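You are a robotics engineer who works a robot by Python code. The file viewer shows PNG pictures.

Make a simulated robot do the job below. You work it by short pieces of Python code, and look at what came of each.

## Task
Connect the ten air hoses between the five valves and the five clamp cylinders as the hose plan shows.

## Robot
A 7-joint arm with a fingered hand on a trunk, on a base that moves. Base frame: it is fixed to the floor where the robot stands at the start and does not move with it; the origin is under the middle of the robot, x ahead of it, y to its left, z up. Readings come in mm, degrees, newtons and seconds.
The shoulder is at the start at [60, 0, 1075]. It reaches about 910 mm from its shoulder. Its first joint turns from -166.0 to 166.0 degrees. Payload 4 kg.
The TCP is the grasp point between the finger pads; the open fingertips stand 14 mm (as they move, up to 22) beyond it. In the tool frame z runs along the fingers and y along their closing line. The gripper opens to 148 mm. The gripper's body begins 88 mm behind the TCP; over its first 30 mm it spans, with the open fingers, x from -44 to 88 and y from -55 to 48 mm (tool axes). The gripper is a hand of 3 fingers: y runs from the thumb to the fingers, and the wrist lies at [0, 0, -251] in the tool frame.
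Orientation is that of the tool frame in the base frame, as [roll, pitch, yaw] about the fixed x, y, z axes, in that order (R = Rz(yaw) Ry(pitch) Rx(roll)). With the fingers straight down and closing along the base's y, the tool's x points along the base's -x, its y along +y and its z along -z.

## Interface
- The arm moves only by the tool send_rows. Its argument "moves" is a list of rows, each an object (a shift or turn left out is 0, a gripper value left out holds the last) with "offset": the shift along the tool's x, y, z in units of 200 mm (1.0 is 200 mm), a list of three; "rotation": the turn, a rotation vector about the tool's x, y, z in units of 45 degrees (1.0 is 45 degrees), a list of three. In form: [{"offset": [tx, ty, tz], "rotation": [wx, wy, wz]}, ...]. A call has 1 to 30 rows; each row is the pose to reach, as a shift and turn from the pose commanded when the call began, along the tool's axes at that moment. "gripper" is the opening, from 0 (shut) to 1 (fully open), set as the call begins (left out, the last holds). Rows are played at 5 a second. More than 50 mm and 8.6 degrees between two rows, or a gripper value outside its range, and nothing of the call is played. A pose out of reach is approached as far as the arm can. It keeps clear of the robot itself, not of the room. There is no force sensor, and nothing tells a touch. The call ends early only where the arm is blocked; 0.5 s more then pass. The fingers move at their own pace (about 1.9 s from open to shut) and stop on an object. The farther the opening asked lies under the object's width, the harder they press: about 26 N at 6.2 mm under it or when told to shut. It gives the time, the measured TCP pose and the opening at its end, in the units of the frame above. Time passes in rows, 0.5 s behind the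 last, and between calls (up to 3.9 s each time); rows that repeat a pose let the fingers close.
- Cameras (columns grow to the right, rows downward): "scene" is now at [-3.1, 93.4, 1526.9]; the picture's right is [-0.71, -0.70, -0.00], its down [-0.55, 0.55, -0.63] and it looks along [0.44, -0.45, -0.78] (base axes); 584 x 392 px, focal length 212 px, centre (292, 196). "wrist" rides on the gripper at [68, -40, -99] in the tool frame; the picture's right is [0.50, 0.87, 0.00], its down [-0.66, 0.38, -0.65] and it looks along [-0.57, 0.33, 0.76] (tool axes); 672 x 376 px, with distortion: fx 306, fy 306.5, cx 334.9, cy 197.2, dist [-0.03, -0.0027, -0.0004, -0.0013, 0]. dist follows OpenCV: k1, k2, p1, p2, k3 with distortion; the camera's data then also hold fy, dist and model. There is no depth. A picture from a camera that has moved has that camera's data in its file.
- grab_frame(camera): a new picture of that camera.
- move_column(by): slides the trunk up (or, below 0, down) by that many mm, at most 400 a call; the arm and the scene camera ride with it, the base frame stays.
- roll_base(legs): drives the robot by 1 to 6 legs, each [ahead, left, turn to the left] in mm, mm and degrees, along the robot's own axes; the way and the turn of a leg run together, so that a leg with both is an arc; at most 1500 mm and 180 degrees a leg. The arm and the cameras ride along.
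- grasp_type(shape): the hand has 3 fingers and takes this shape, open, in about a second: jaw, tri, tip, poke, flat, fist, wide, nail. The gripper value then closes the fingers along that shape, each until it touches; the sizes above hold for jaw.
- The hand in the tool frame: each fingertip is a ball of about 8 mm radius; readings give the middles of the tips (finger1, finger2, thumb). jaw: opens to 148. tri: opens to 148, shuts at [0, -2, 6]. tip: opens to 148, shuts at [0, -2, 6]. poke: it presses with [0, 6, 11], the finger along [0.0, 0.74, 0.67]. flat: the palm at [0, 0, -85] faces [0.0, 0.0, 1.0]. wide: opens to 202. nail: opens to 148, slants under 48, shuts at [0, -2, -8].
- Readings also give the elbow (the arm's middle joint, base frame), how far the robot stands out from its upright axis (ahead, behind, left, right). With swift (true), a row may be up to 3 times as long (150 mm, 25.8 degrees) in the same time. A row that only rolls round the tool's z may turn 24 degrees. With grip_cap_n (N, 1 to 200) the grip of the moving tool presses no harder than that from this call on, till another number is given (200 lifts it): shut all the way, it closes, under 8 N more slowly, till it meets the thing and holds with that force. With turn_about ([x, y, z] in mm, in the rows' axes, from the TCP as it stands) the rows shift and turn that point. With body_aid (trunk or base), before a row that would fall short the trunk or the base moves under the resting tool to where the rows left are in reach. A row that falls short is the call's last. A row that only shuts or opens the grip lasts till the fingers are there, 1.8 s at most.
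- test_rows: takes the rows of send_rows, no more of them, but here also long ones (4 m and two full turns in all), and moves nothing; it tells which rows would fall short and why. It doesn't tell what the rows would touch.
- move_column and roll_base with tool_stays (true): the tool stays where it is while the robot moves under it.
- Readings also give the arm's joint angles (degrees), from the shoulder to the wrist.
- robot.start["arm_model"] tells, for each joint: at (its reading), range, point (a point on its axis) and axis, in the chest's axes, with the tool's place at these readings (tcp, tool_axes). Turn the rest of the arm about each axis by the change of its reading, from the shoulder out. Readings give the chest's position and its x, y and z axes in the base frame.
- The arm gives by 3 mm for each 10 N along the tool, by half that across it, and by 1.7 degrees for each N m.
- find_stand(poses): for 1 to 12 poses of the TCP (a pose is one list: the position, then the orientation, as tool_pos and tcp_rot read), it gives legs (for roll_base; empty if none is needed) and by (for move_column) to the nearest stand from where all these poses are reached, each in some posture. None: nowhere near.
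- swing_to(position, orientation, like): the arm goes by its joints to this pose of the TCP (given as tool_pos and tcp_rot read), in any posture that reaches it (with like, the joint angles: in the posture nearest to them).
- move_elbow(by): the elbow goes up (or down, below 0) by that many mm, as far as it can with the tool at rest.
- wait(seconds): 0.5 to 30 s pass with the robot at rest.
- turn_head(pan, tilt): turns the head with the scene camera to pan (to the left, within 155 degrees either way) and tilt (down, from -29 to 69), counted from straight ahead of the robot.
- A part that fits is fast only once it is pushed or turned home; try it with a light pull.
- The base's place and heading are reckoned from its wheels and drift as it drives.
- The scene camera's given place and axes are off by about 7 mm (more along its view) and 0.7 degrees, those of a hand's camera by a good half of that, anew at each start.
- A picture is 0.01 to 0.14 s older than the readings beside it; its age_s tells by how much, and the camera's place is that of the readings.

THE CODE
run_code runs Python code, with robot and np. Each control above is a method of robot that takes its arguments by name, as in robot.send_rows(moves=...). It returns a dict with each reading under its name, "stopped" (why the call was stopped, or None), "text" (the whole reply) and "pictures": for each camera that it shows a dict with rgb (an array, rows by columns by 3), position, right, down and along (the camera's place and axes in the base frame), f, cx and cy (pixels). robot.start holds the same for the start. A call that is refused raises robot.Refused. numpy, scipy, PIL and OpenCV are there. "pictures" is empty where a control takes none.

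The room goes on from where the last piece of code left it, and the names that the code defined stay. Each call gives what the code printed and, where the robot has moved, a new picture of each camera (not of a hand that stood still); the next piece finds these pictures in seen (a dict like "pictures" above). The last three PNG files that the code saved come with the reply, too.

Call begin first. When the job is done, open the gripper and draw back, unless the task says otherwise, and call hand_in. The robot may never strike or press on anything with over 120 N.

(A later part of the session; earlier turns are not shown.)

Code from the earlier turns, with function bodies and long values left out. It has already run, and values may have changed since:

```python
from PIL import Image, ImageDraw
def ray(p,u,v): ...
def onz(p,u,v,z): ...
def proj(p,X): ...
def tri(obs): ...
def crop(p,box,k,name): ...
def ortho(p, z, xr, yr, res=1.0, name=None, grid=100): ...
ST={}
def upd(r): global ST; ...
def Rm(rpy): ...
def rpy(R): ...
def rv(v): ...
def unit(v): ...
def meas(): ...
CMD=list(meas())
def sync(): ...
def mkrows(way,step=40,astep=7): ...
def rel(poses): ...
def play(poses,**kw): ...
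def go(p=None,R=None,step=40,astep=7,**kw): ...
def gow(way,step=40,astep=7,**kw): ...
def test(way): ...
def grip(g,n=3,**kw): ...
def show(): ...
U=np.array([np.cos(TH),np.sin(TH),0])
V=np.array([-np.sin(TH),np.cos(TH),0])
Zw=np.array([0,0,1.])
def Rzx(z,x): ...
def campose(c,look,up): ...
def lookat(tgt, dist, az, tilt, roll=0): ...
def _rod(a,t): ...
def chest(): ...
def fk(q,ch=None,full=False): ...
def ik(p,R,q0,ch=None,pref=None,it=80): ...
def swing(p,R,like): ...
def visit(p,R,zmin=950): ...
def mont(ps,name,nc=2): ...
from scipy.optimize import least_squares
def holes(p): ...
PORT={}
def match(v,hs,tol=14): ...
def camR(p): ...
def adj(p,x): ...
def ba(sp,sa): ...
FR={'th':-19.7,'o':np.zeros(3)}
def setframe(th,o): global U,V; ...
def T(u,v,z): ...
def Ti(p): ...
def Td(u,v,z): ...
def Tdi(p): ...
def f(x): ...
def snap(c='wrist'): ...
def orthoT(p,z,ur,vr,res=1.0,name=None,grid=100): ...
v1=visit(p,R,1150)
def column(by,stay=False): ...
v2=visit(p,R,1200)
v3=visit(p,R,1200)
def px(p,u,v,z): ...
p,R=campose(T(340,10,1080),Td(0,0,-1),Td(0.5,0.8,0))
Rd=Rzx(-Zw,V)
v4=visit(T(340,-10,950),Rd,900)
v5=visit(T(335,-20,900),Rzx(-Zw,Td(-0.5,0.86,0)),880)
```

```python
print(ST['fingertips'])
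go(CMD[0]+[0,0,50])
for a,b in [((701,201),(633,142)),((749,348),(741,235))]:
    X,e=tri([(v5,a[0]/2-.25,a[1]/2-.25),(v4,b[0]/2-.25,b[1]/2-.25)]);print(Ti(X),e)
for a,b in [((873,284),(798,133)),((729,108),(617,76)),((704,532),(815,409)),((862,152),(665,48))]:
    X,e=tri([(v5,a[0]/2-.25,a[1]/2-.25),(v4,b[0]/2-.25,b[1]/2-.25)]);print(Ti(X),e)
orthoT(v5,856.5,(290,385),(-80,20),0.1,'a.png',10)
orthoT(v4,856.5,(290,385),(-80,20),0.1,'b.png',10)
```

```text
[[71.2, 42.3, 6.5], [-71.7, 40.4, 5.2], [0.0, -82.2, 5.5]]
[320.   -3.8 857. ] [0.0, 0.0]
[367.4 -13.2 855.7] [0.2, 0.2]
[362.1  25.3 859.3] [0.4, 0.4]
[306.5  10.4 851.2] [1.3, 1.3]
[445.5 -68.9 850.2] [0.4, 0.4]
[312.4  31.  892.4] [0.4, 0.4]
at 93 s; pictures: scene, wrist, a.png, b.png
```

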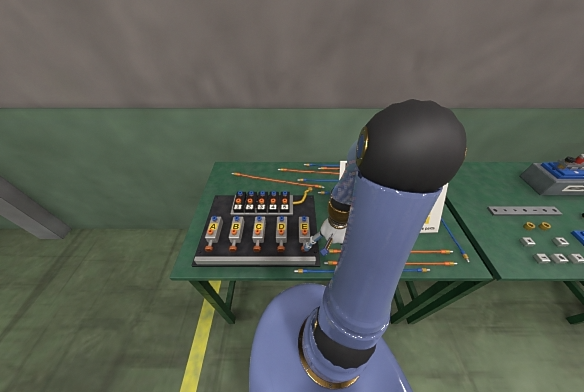

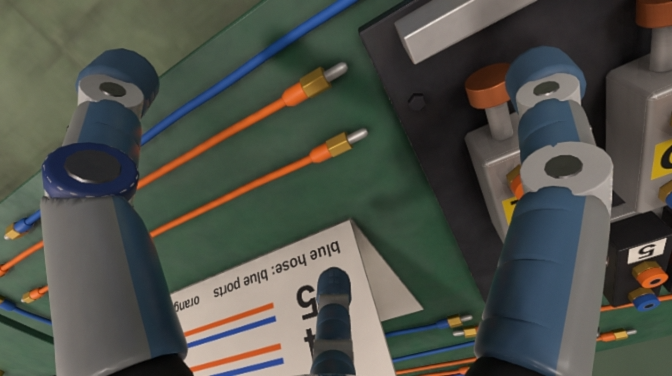

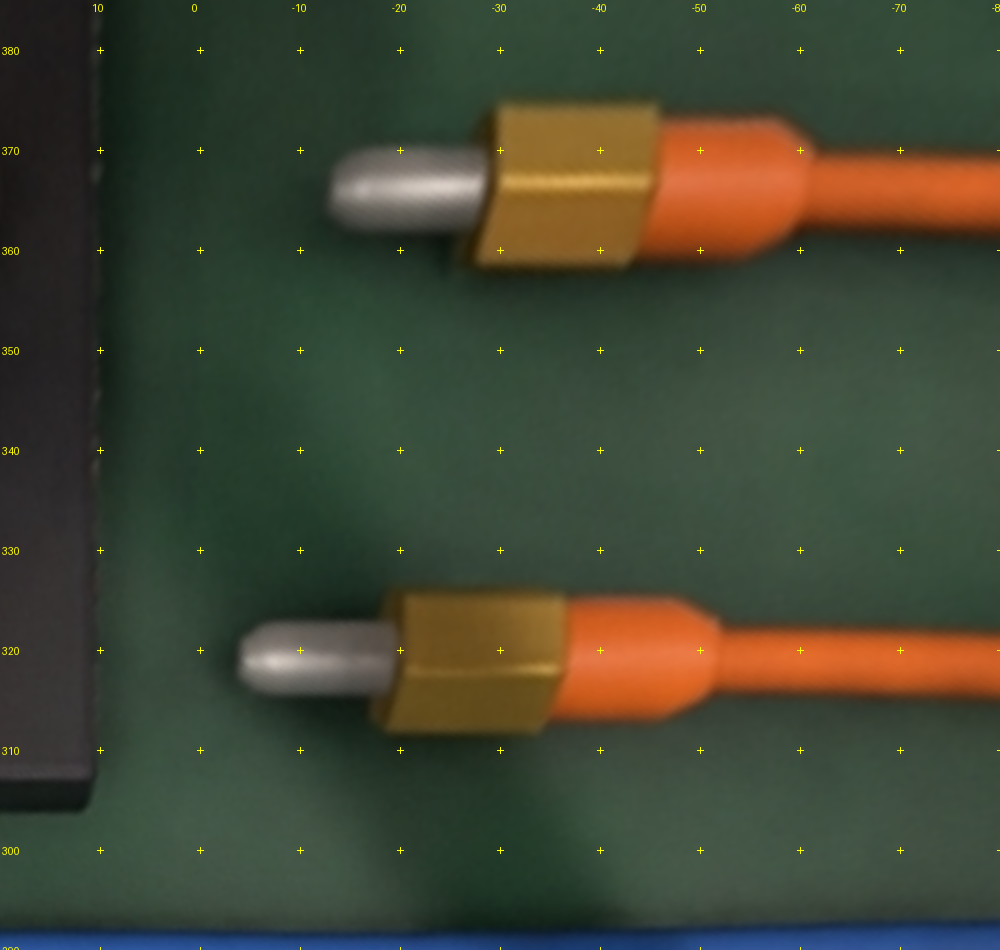

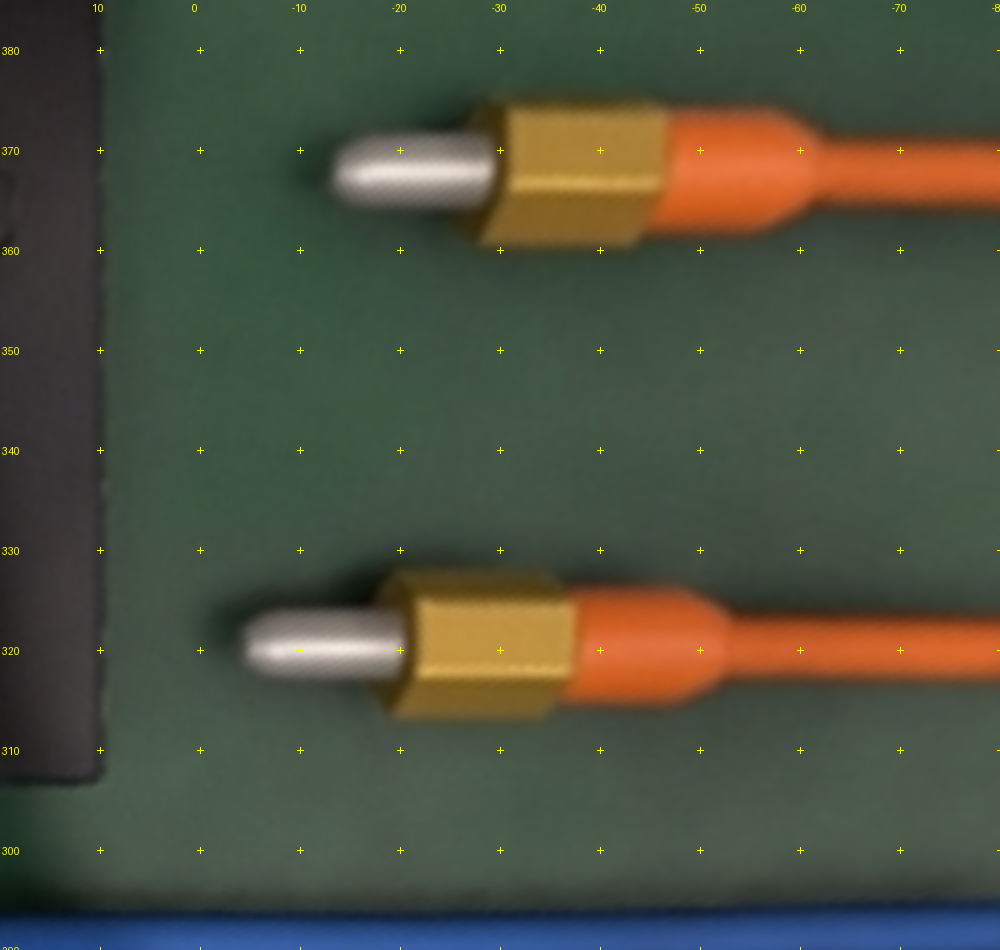

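```python
go(T(340,0,1150),Rd)
p,R=campose(T(260,560,1080),Td(-0.15,-1,-0.6),Zw);print(Ti(p),R[:,2])
for pref in [[-60,30,0,90,0,60,0],[-60,30,0,90,0,90,-60],[-70,40,0,60,0,100,60]]:
    pref=np.array(pref,float);print(ik(p,R,pref,pref=pref))
print(test([(T(380,400,1150),Rd),(p,R)]))
sc=snap('scene');print(Ti(onz(sc,130,232,0)),Ti(onz(sc,60,232,0)))
```

```text
[ 243.9  446.6 1019.8] [-0.5 -0.9  0.2]
(array([-53.8,  93.5,  -4.6,   3. , -12.5, 114. , -76.5]), np.float64(150.5750367062946), np.float64(67.77267524694535))
(array([-59. ,  86.4, -11.8,  21.4, -14.6, 109. , -87.1]), np.float64(136.31370527397885), np.float64(61.646200621729236))
(array([-48. ,  84.6,   4.3,  20.2,  -6.1, 108.8, -56.2]), np.float64(142.22671651445842), np.float64(67.73298118176233))
would fall short: row 2 (row 2: joint 6 at its end (1 is at the shoulder); short by 134.0 mm and 108.0 degrees; no clear posture reaches the last pose from here; it does with the base 141.0 mm ahead and 141.0 to the left and the trunk moved by -300.0; with body_aid the robot looks for a place from which the rows are in reach)
fingertips at the last pose, as now bent (base frame): [[318.0, 373.0, 1063.0], [369.0, 320.0, 942.0], [442.0, 305.0, 1063.0]]
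[ 979.1 1570.3   -0. ] [ 972.2 2190.5   -0. ]
at 95 s; pictures: scene, wrist
```

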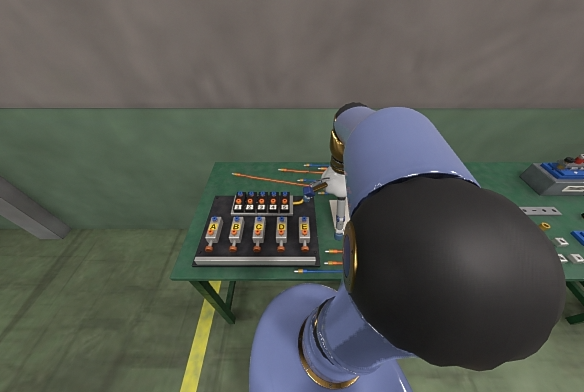

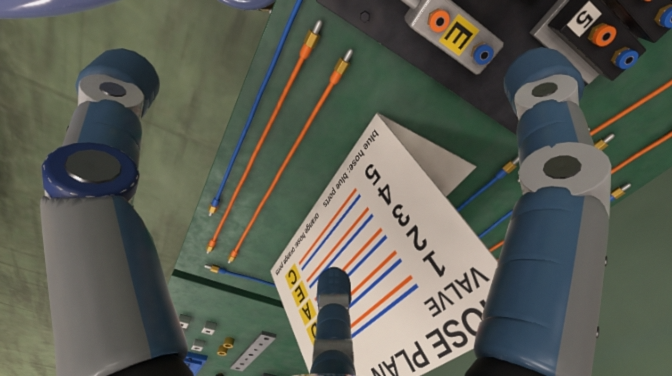

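```python
p,R=campose(T(170,600,1080),Td(0,-0.8,-0.6),-Zw*1.0);print(Ti(p),Tdi(R[:,2]))
way=[(T(380,300,1200),Rzx(-Zw,Td(0.5,0.86,0))),(T(200,500,1150),R),(p,R)]
t=test(way);print(t)
if 'every row' in t:
    gow(way);show();b1=snap();Image.fromarray(b1['rgb'][::-1,::-1]).resize((1344,752),Image.BICUBIC).save('a.png')
```

```text
[169.1 500.6 997.2] [ 0.  -0.2 -1. ]
every row is in reach
fingertips at the last pose, as now bent (base frame): [[407.0, 426.0, 984.0], [300.0, 337.0, 1011.0], [273.0, 474.0, 984.0]]
pos [328.0, 413.1, 997.7] rot [173.5, 10.5, 39.4] q [-34.8, 47.0, 38.9, 80.0, -29.2, 76.0, 127.8] elb [267.4, 171.2, 1358.9] gap 147.4 chest [0.4, -0.5, 1150.3] t 99.2
at 99 s; pictures: scene, wrist, a.png
```

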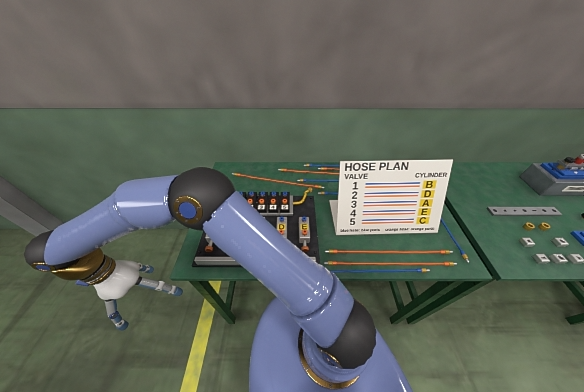

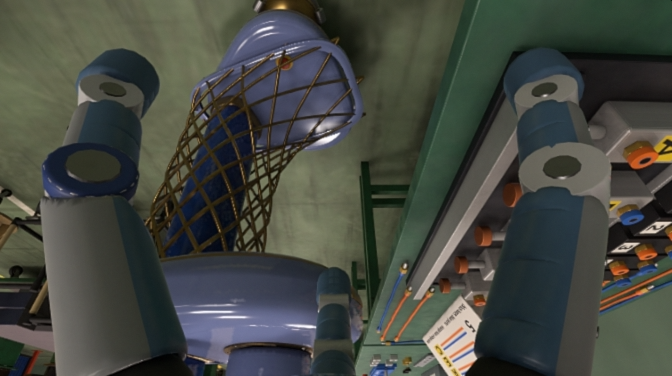

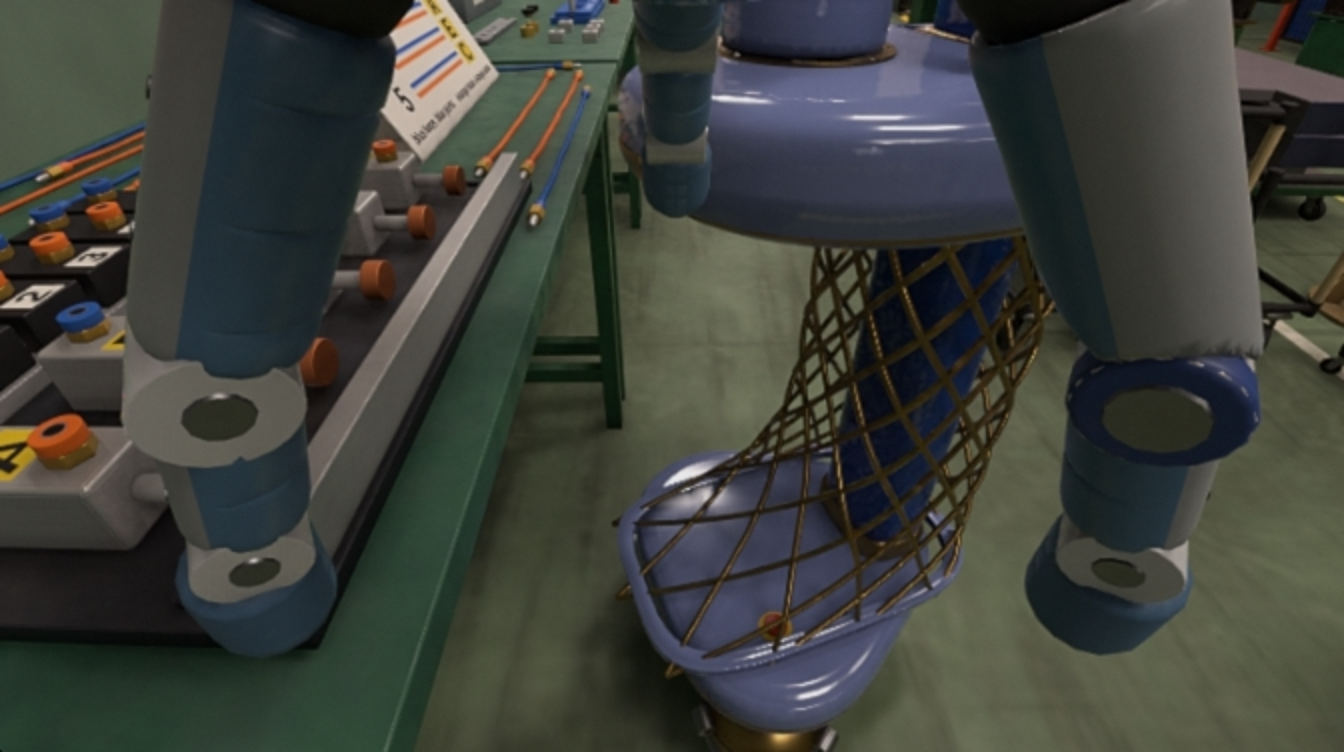

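```python
gow([(T(200,500,1150),CMD[1]),(T(380,300,1200),Rzx(-Zw,Td(0.5,0.86,0))),(T(340,0,1180),Rd)])
column(-75)
gow([(T(300,-340,1100),Rd),(T(297,-350,930),Rd)],gripper=0.3);show()
upd(robot.wait(seconds=0.5))
w=snap();orthoT(w,856.5,(250,400),(-450,-280),0.2,'a.png',10)
```

```text
pos [318.9, -117.0, 1106.3] rot [-179.8, -0.1, 70.2] q [39.4, -12.6, 12.6, 118.2, 2.9, 74.3, -8.1] elb [35.5, 32.1, 1412.3] gap 147.4 chest [-0.3, -0.9, 1073.0] t 104.9
pos [161.8, -432.7, 927.7] rot [-179.8, -0.1, 70.2] q [65.4, 25.7, -14.0, 105.8, 7.8, 49.6, -63.4] elb [125.3, -165.8, 1364.6] gap 44.1 chest [-0.3, -1.0, 1073.4] t 108.3
at 109 s; pictures: scene, wrist, a.png
```

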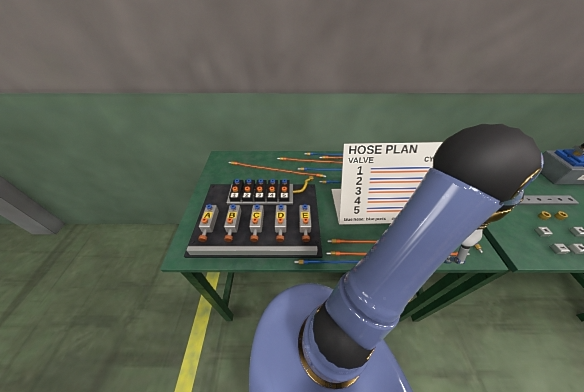

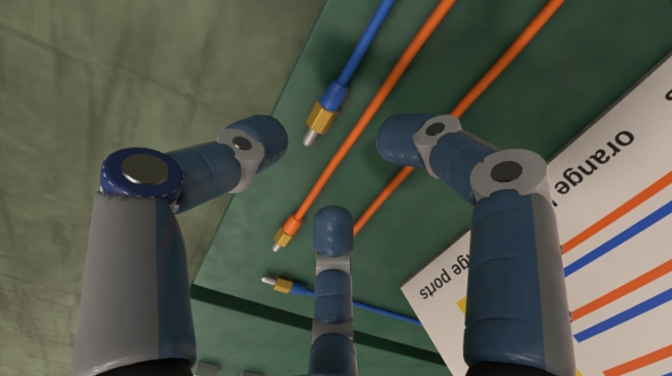

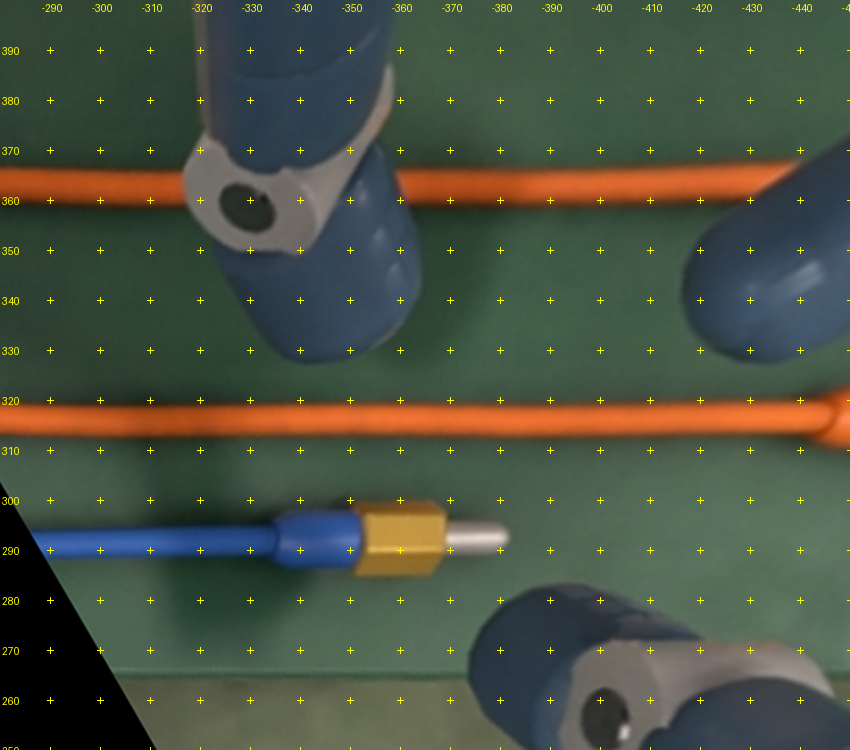

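```python
go(T(362,-465,920),Rd,gripper=0.25);upd(robot.wait(seconds=0.5));show()
w=snap();orthoT(w,856.5,(290,420),(-560,-400),0.2,'a.png',10)
```

```text
pos [184.3, -560.3, 919.2] rot [180.0, 0.0, 70.2] q [70.3, 46.7, -12.5, 70.3, 10.2, 64.0, -63.7] elb [141.8, -256.0, 1279.1] gap 36.9 chest [-0.3, -1.0, 1073.4] t 110.6
at 111 s; pictures: scene, wrist, a.png
```

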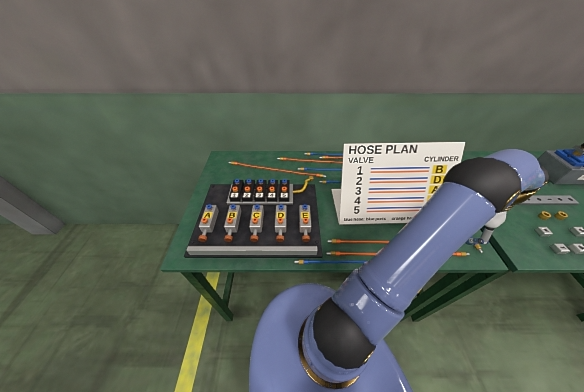

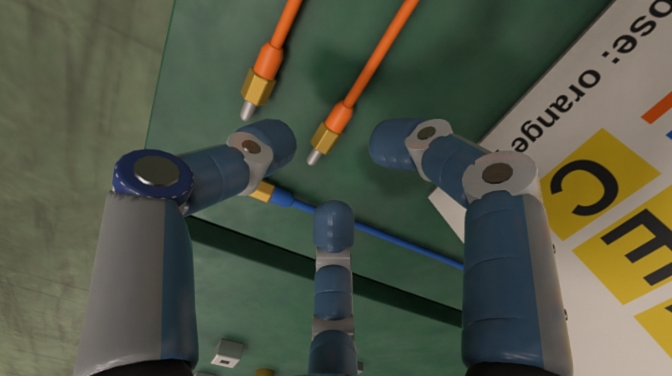

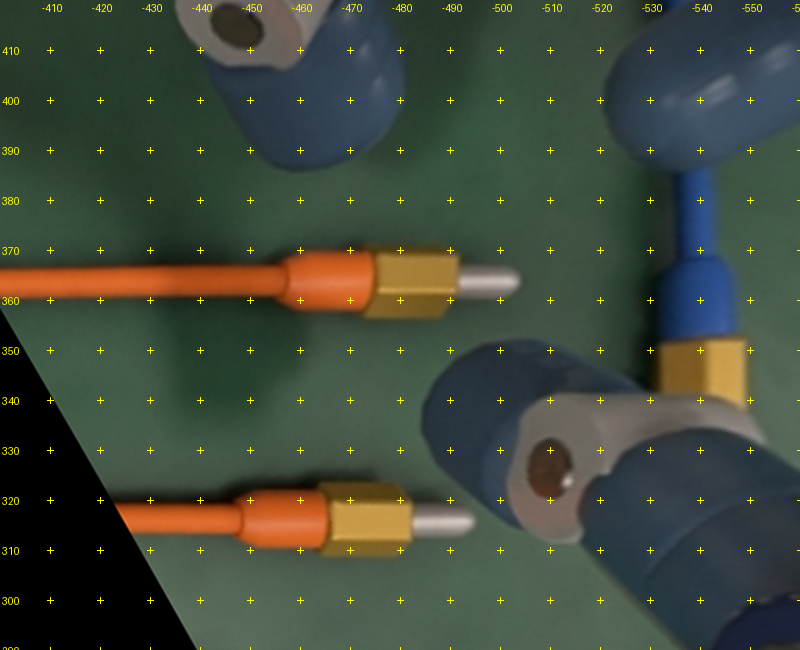

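```python
def gop(p,R=None,n=2,tol=0.0,**kw):
    ok=go(p,R,**kw);return ok
go(T(370,-475,880),Rd);go(T(370,-475,865.5),Rd,step=8);show();print(Ti(ST['tool_pos']),ST['fingertips'])
w1=snap()
print(grip(0.0,n=4));show()
w2=snap()
def zoom(ps,name,box=(216,70,456,260),k=3,nc=2):
    A=[np.array(Image.fromarray(p['rgb']).crop(box).resize((int((box[2]-box[0])*k),int((box[3]-box[1])*k)),Image.BICUBIC)) for p in ps]
    mont(A,name,min(nc,len(A)))
zoom([w1,w2],'a.png')
```

```text
pos [189.7, -574.0, 866.5] rot [180.0, 0.0, 70.2] q [71.0, 53.4, -11.7, 67.6, 10.9, 60.0, -63.8] elb [146.2, -280.0, 1249.6] gap 37.2 chest [-0.3, -1.0, 1073.4] t 112.1
[ 371.7 -475.6  866.5] [[23.3, 13.2, 5.5], [-22.9, 12.8, 5.8], [0.0, -26.4, 6.0]]
(15.2, [[5.6, 7.4, 2.7], [-5.8, 7.1, 3.5], [0.8, -13.5, 5.4]])
pos [189.7, -573.9, 866.7] rot [180.0, 0.1, 70.2] q [71.0, 53.4, -11.7, 67.6, 10.9, 60.0, -63.8] elb [146.2, -280.0, 1249.6] gap 15.2 chest [-0.3, -0.9, 1073.4] t 113.8
at 114 s; pictures: scene, wrist, a.png
```

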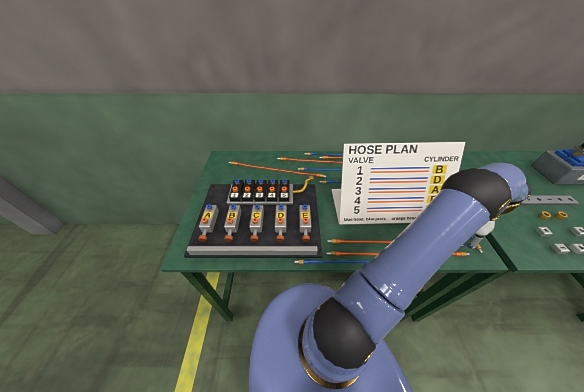

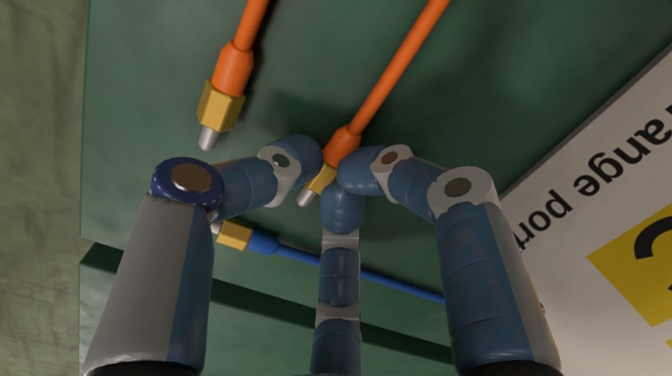

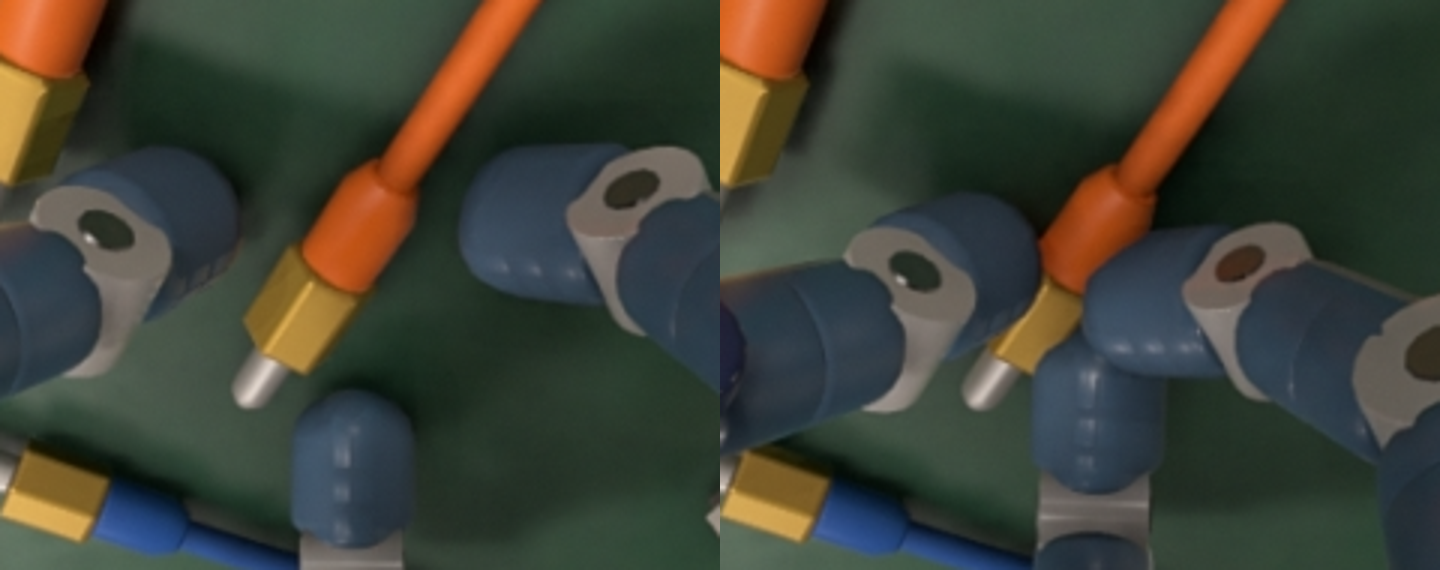

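```python
go(CMD[0]+[0,0,20],step=5);print(ST['fingertips'],ST['finger_gap']);w3=snap()
go(CMD[0]+[0,0,80],step=15);print(ST['fingertips'],ST['finger_gap']);w4=snap()
zoom([w3,w4],'a.png')
```

```text
[[7.9, 6.9, 2.7], [-6.3, 7.6, 4.8], [-0.3, -15.8, 5.6]] 14.5
[[7.9, 6.9, 2.7], [-6.3, 7.6, 4.8], [-0.3, -15.8, 5.6]] 14.5
at 117 s; pictures: scene, wrist, a.png
```

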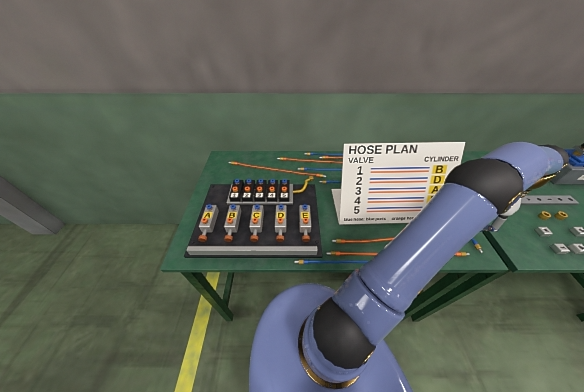

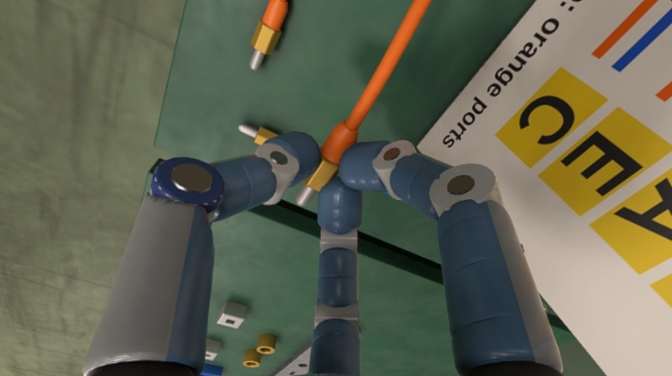

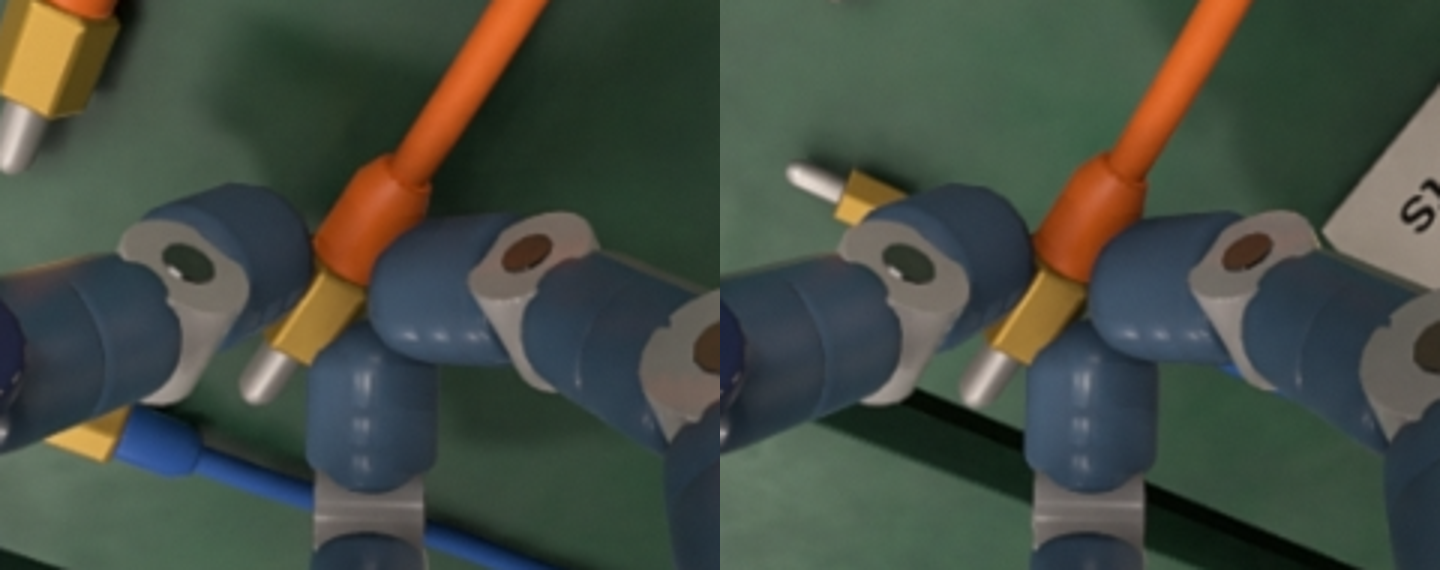

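```python
s1=snap('scene')
go(T(350,-400,1100),step=25);print(ST['fingertips'],ST['finger_gap']);w5=snap();s2=snap('scene')
go(T(350,-330,1220),step=25);print(ST['fingertips'],ST['finger_gap']);w6=snap();s3=snap('scene')
zoom([w5,w6],'a.png');zoom([s1,s2,s3],'b.png',(300,120,560,300),3)
```

```text
[[7.9, 6.9, 2.7], [-6.3, 7.6, 4.8], [-0.3, -15.8, 5.6]] 14.6
[[6.8, 4.5, 6.5], [-7.1, 4.3, 6.3], [0.2, -7.6, 7.4]] 0.1
at 120 s; pictures: scene, wrist, a.png, b.png
```

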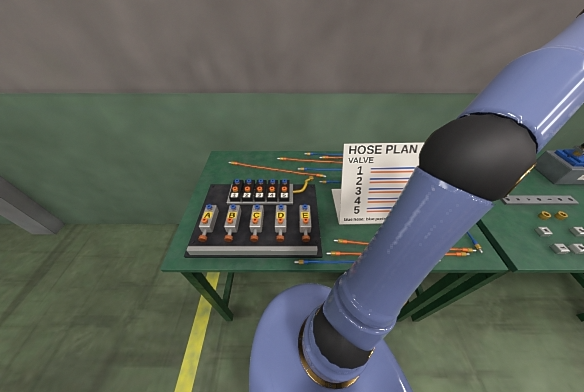

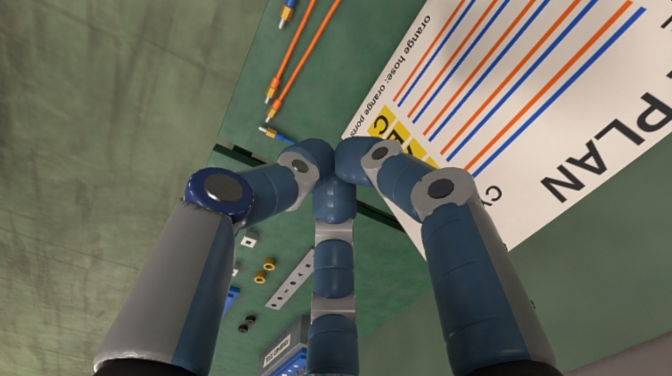

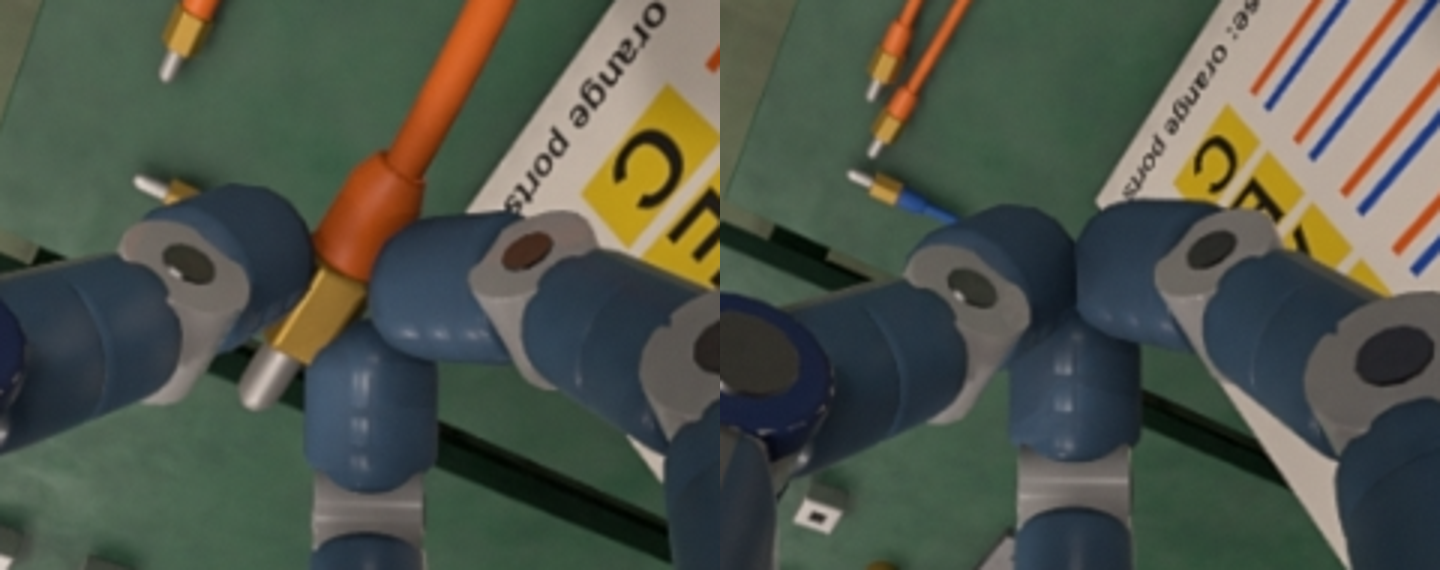

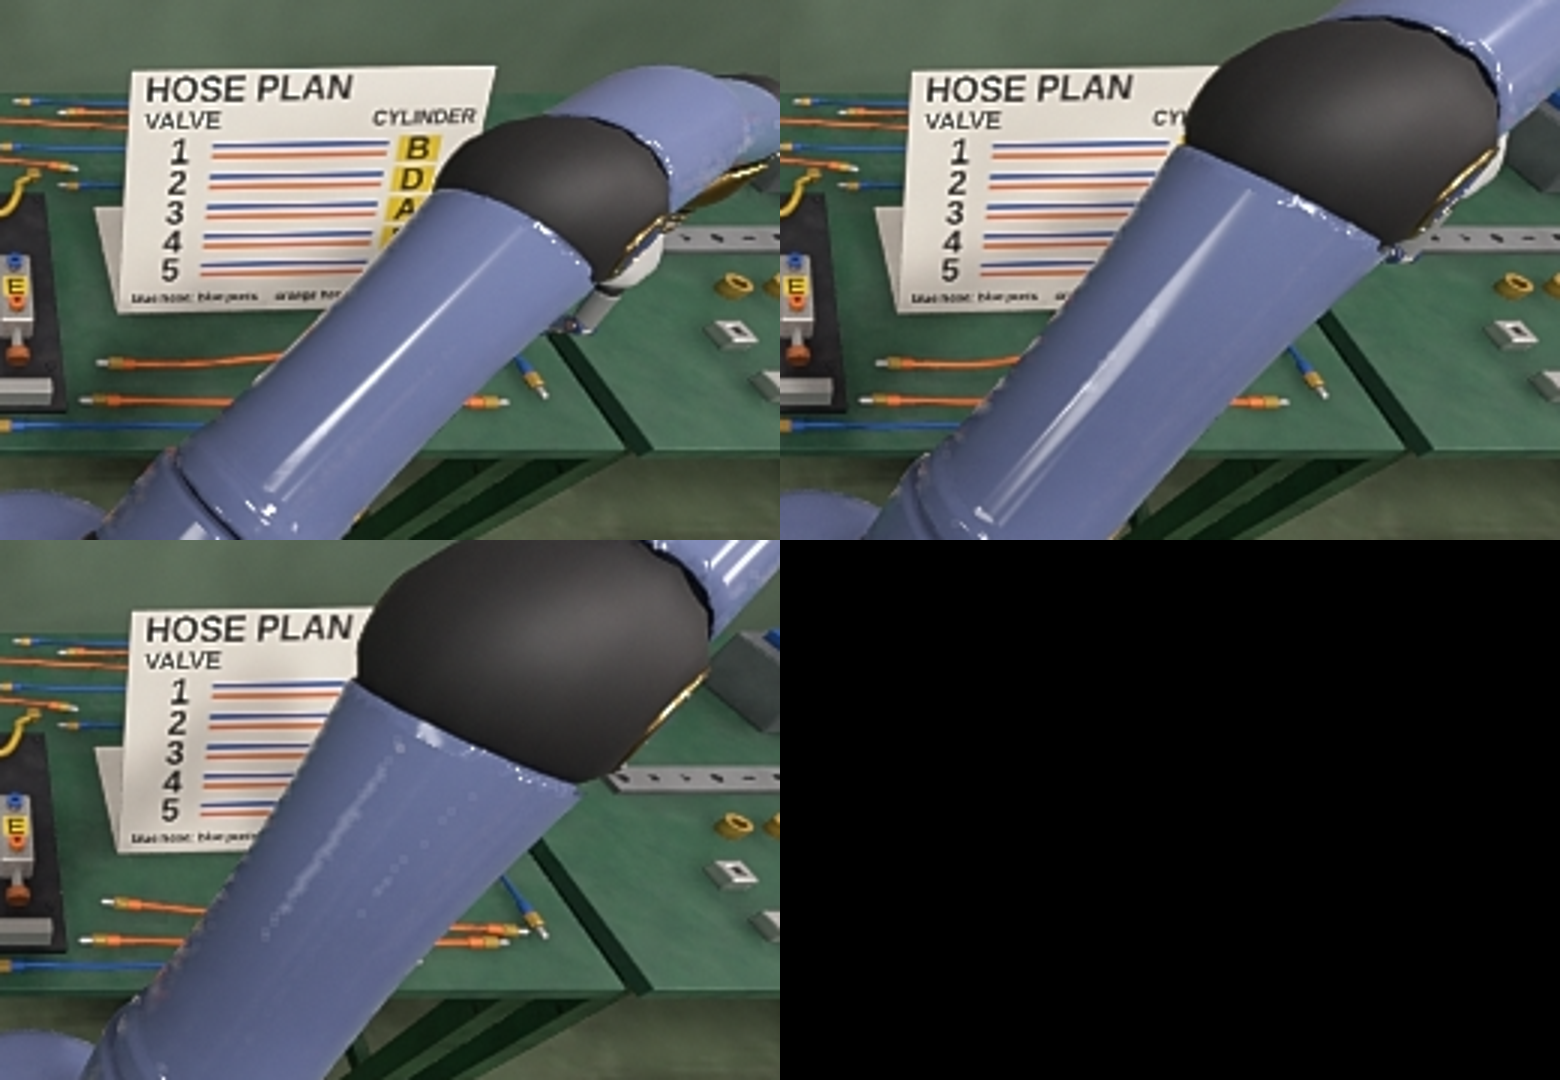

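```python
upd(robot.grasp_type(shape='jaw'))
p,R=campose(T(330,-270,1330),Td(0,0,-1),Td(1,0.1,0))
v=visit(p,R,1130)
if v: orthoT(v,856.5,(220,520),(-620,150),0.6,'a.png',50)
```

```text
pos [227.6, -367.6, 1200.9] rot [-157.1, -34.7, -51.3] q [63.6, -6.4, -22.7, 106.4, 38.7, 69.9, 36.9] elb [46.4, -2.9, 1412.6] gap 147.2 chest [-0.3, -1.2, 1073.4] t 125.2
at 126 s; pictures: scene, wrist, a.png
```

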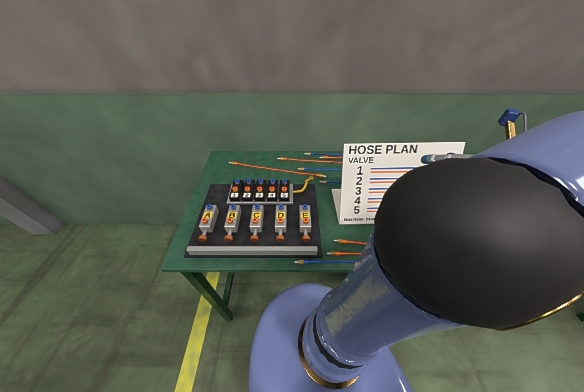

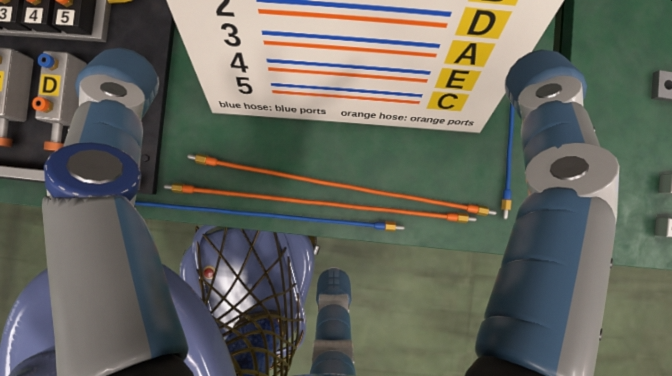

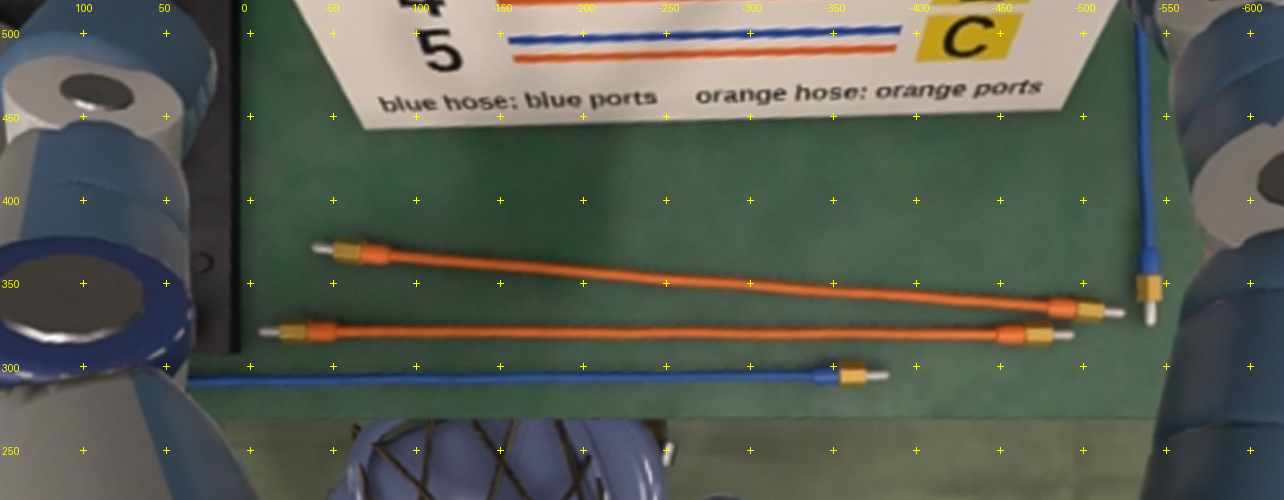

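```python
def basepose():
    x,y,h=ST['robot x, y, heading'];return Ti([x,y,0])[:2],h-FR['th']
def drive(u,v,h=0,stay=False):
    x,y,hd=ST['robot x, y, heading'];d=T(u,v,0)-np.array([x,y,0]);a=np.radians(hd)
    ah=d[0]*np.cos(a)+d[1]*np.sin(a);le=-d[0]*np.sin(a)+d[1]*np.cos(a);tu=(h+FR['th']-hd+180)%360-180
    legs=[]
    if np.hypot(ah,le)>2: legs.append([float(ah),float(le),0])
    if abs(tu)>1: legs.append([0,0,float(tu)])
    if legs:
        upd(robot.roll_base(legs=legs,tool_stays=True) if stay else robot.roll_base(legs=legs));sync()
    print('base',basepose(),ST['stands out'])
def register(vs,tol=12,verbose=True):
    obs=[match(v,holes(v),tol) for v in vs]
    th0,o0=FR['th'],FR['o'].copy();c0=T(520,245,0)
    def st(x):
        t=np.radians(th0+x[0]);setframe(th0+x[0],c0+np.r_[x[1:3],0]-520*np.array([np.cos(t),np.sin(t),0])-245*np.array([-np.sin(t),np.cos(t),0])+[0,0,x[3]-0])
    def f(x):
        st(x);r=[]
        for v,o in zip(vs,obs):
            if o: r.append((proj(v,[PORT[k] for k in o])-np.array([o[k][:2] for k in o])).ravel())
        return np.r_[np.concatenate(r),x[3]*2]
    n=sum(len(o) for o in obs)
    if n<3: print('too few',n);return
    s=least_squares(f,np.zeros(4),loss='soft_l1',f_scale=0.5);f(s.x)
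    if verbose: print('register n',n,'delta',np.round(s.x,2).tolist(),'rms',round(float(np.sqrt(np.mean(s.fun**2))),2))
go(T(330,-200,1220),Rzx(-Zw,Td(0.7,0.7,0)))
drive(0,230,0)
p,R=lookat(T(520,245,905),330,70,-20)
v=visit(p,R);register([v],25);register([v]);print(basepose())
```

```text
base (array([ -0.4, 230.9]), np.float64(0.09758431668617717)) [335.0, 318.0, 316.0, 381.0]
pos [618.0, 114.0, 1090.1] rot [-169.5, -17.8, 18.7] q [14.3, 17.7, 18.4, 90.2, 14.7, 65.1, 47.8] elb [253.8, 130.5, 1384.9] gap 147.2 chest [77.0, 214.8, 1075.1] t 134.5
register n 17 delta [0.07, 1.83, 1.17, -0.09] rms 0.08
register n 17 delta [-0.0, -0.01, -0.01, -0.05] rms 0.07
(array([ -1.7, 229.9]), np.float64(0.023931347951432258))
at 135 s; pictures: scene, wrist
```

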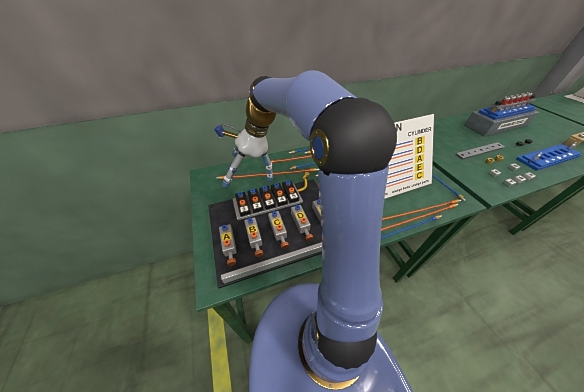

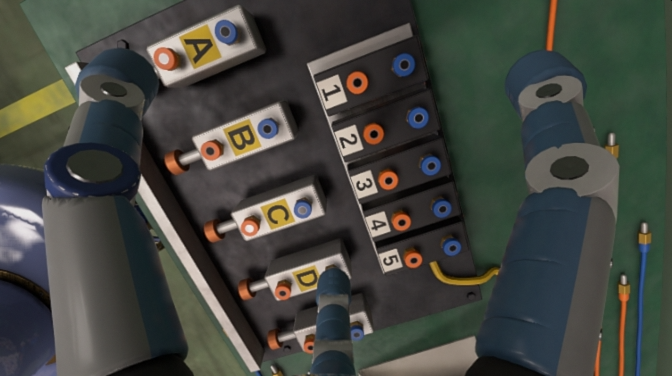

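```python
def Rgrasp(d,mode='a',zdir=None):
    # d: stem direction (base frame)
    R=Rzx(-Zw if zdir is None else zdir,-np.array(d))
    return R if mode=='a' else R@rv([0,0,60])
d=unit(Td(0.08,1,0));R=Rgrasp(d)
upd(robot.grasp_type(shape='nail'))
way=[(T(380,0,1100),Rzx(-Zw,U)),(T(365,-60,1000),R),(T(365,-62,910),R)]
print(test(way));gow(way,gripper=0.2);upd(robot.wait(seconds=0.5));show();print(ST['fingertips'])
w=snap();orthoT(w,856.5,(300,420),(-130,10),0.2,'a.png',10)
```

```text
every row is in reach
fingertips at the last pose, as now bent (base frame): [[258.0, -230.0, 904.0], [317.0, -100.0, 904.0], [401.0, -216.0, 904.0]]
pos [324.6, -181.7, 910.1] rot [179.9, -0.1, -113.8] q [33.7, 24.6, -12.0, 111.7, 7.0, 44.4, 134.6] elb [230.8, 53.1, 1366.1] gap 29.8 chest [77.0, 214.8, 1075.1] t 142.1
[[18.8, 12.0, -8.2], [-20.3, 12.5, -7.9], [-0.4, -23.4, -8.5]]
at 142 s; pictures: scene, wrist, a.png
```

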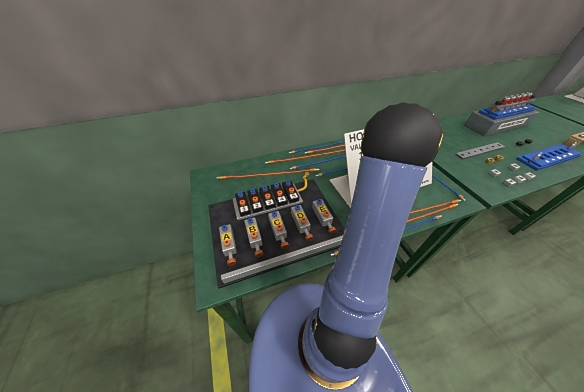

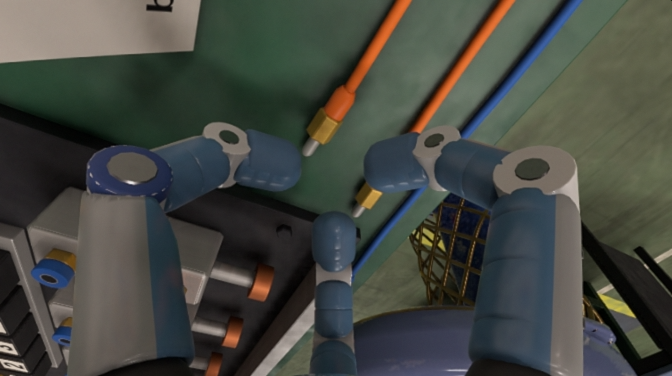

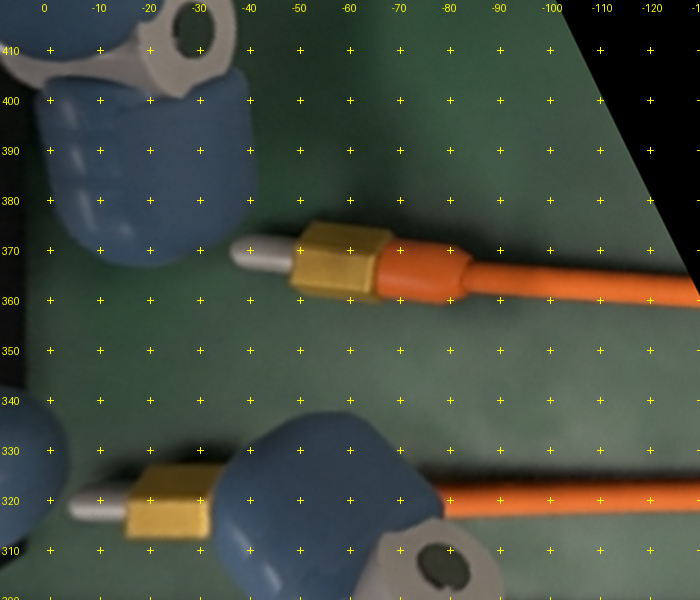

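```python
d=unit(Td(0.104,0.995,0));R=Rgrasp(d);c=T(370,-36,0)-28.5*d+5*R[:,1]
go(c+[0,0,870],R,step=20)
for z in [858,854,852,850.5]:
    go(c+[0,0,z],R,step=6);print(z,Ti(ST['tool_pos']),ST['fingertips'],ST['finger_gap'])
w1=snap()
```

```text
858 [361.7 -63.8 857.8] [[18.8, 12.0, -8.2], [-20.3, 12.5, -7.9], [-0.4, -23.4, -8.5]] 29.8
854 [361.7 -65.2 853. ] [[18.8, 12.0, -8.2], [-20.3, 12.5, -7.9], [-0.4, -23.4, -8.5]] 29.8
852 [362.5 -64.6 851.9] [[18.8, 12.0, -8.2], [-20.3, 12.5, -7.9], [-0.4, -23.4, -8.5]] 29.8
850.5 [363.1 -63.3 849.4] [[18.8, 12.0, -8.2], [-20.3, 12.5, -7.9], [-0.4, -23.4, -8.5]] 29.8
at 146 s; pictures: scene, wrist
```

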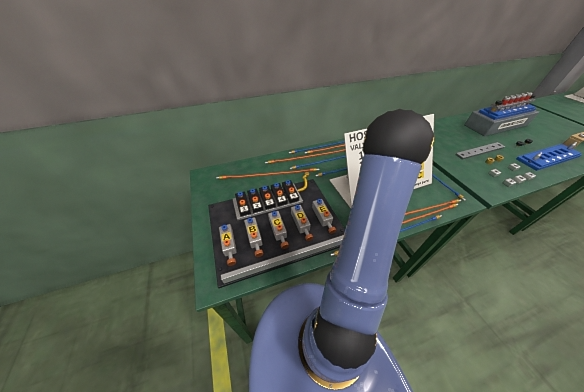

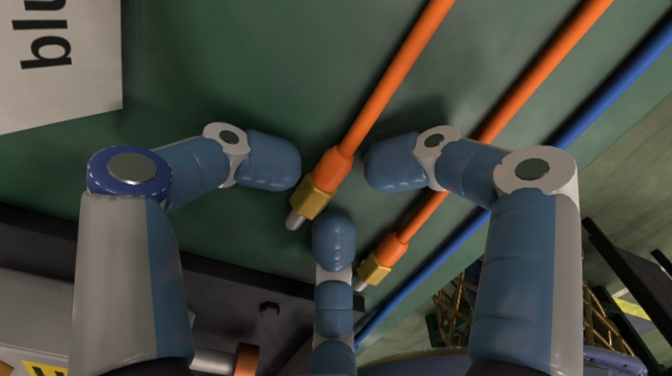

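```python
t0=ST['fingertips']
for z in [849.5,848.5,847.5,846.5]:
    go(c+[0,0,z],R,step=6);print(z,Ti(ST['tool_pos']),ST['fingertips'],ST['finger_gap'])
    if ST['fingertips']!=t0: break
w1=snap()
print(grip(0.0,n=8,grip_cap_n=5));w2=snap()
print(grip(0.0,n=5,grip_cap_n=5));
zoom([w1,w2],'a.png')
```

```text
849.5 [363.2 -63.4 849.1] [[18.8, 12.0, -8.2], [-20.3, 12.5, -7.9], [-0.4, -23.4, -8.5]] 29.9
848.5 [363.2 -63.4 849. ] [[18.8, 12.0, -8.2], [-20.3, 12.5, -7.9], [-0.4, -23.4, -8.5]] 29.9
847.5 [363.  -64.3 849.1] [[19.9, 11.3, -8.8], [-20.4, 11.5, -8.9], [-0.4, -23.4, -8.5]] 30.3
(19.0, [[10.2, 6.8, -9.3], [-14.5, 8.7, -8.3], [0.1, -18.0, -9.2]])
(18.4, [[10.2, 7.3, -9.4], [-14.5, 8.7, -8.3], [0.1, -18.0, -9.2]])
at 150 s; pictures: scene, wrist, a.png
```

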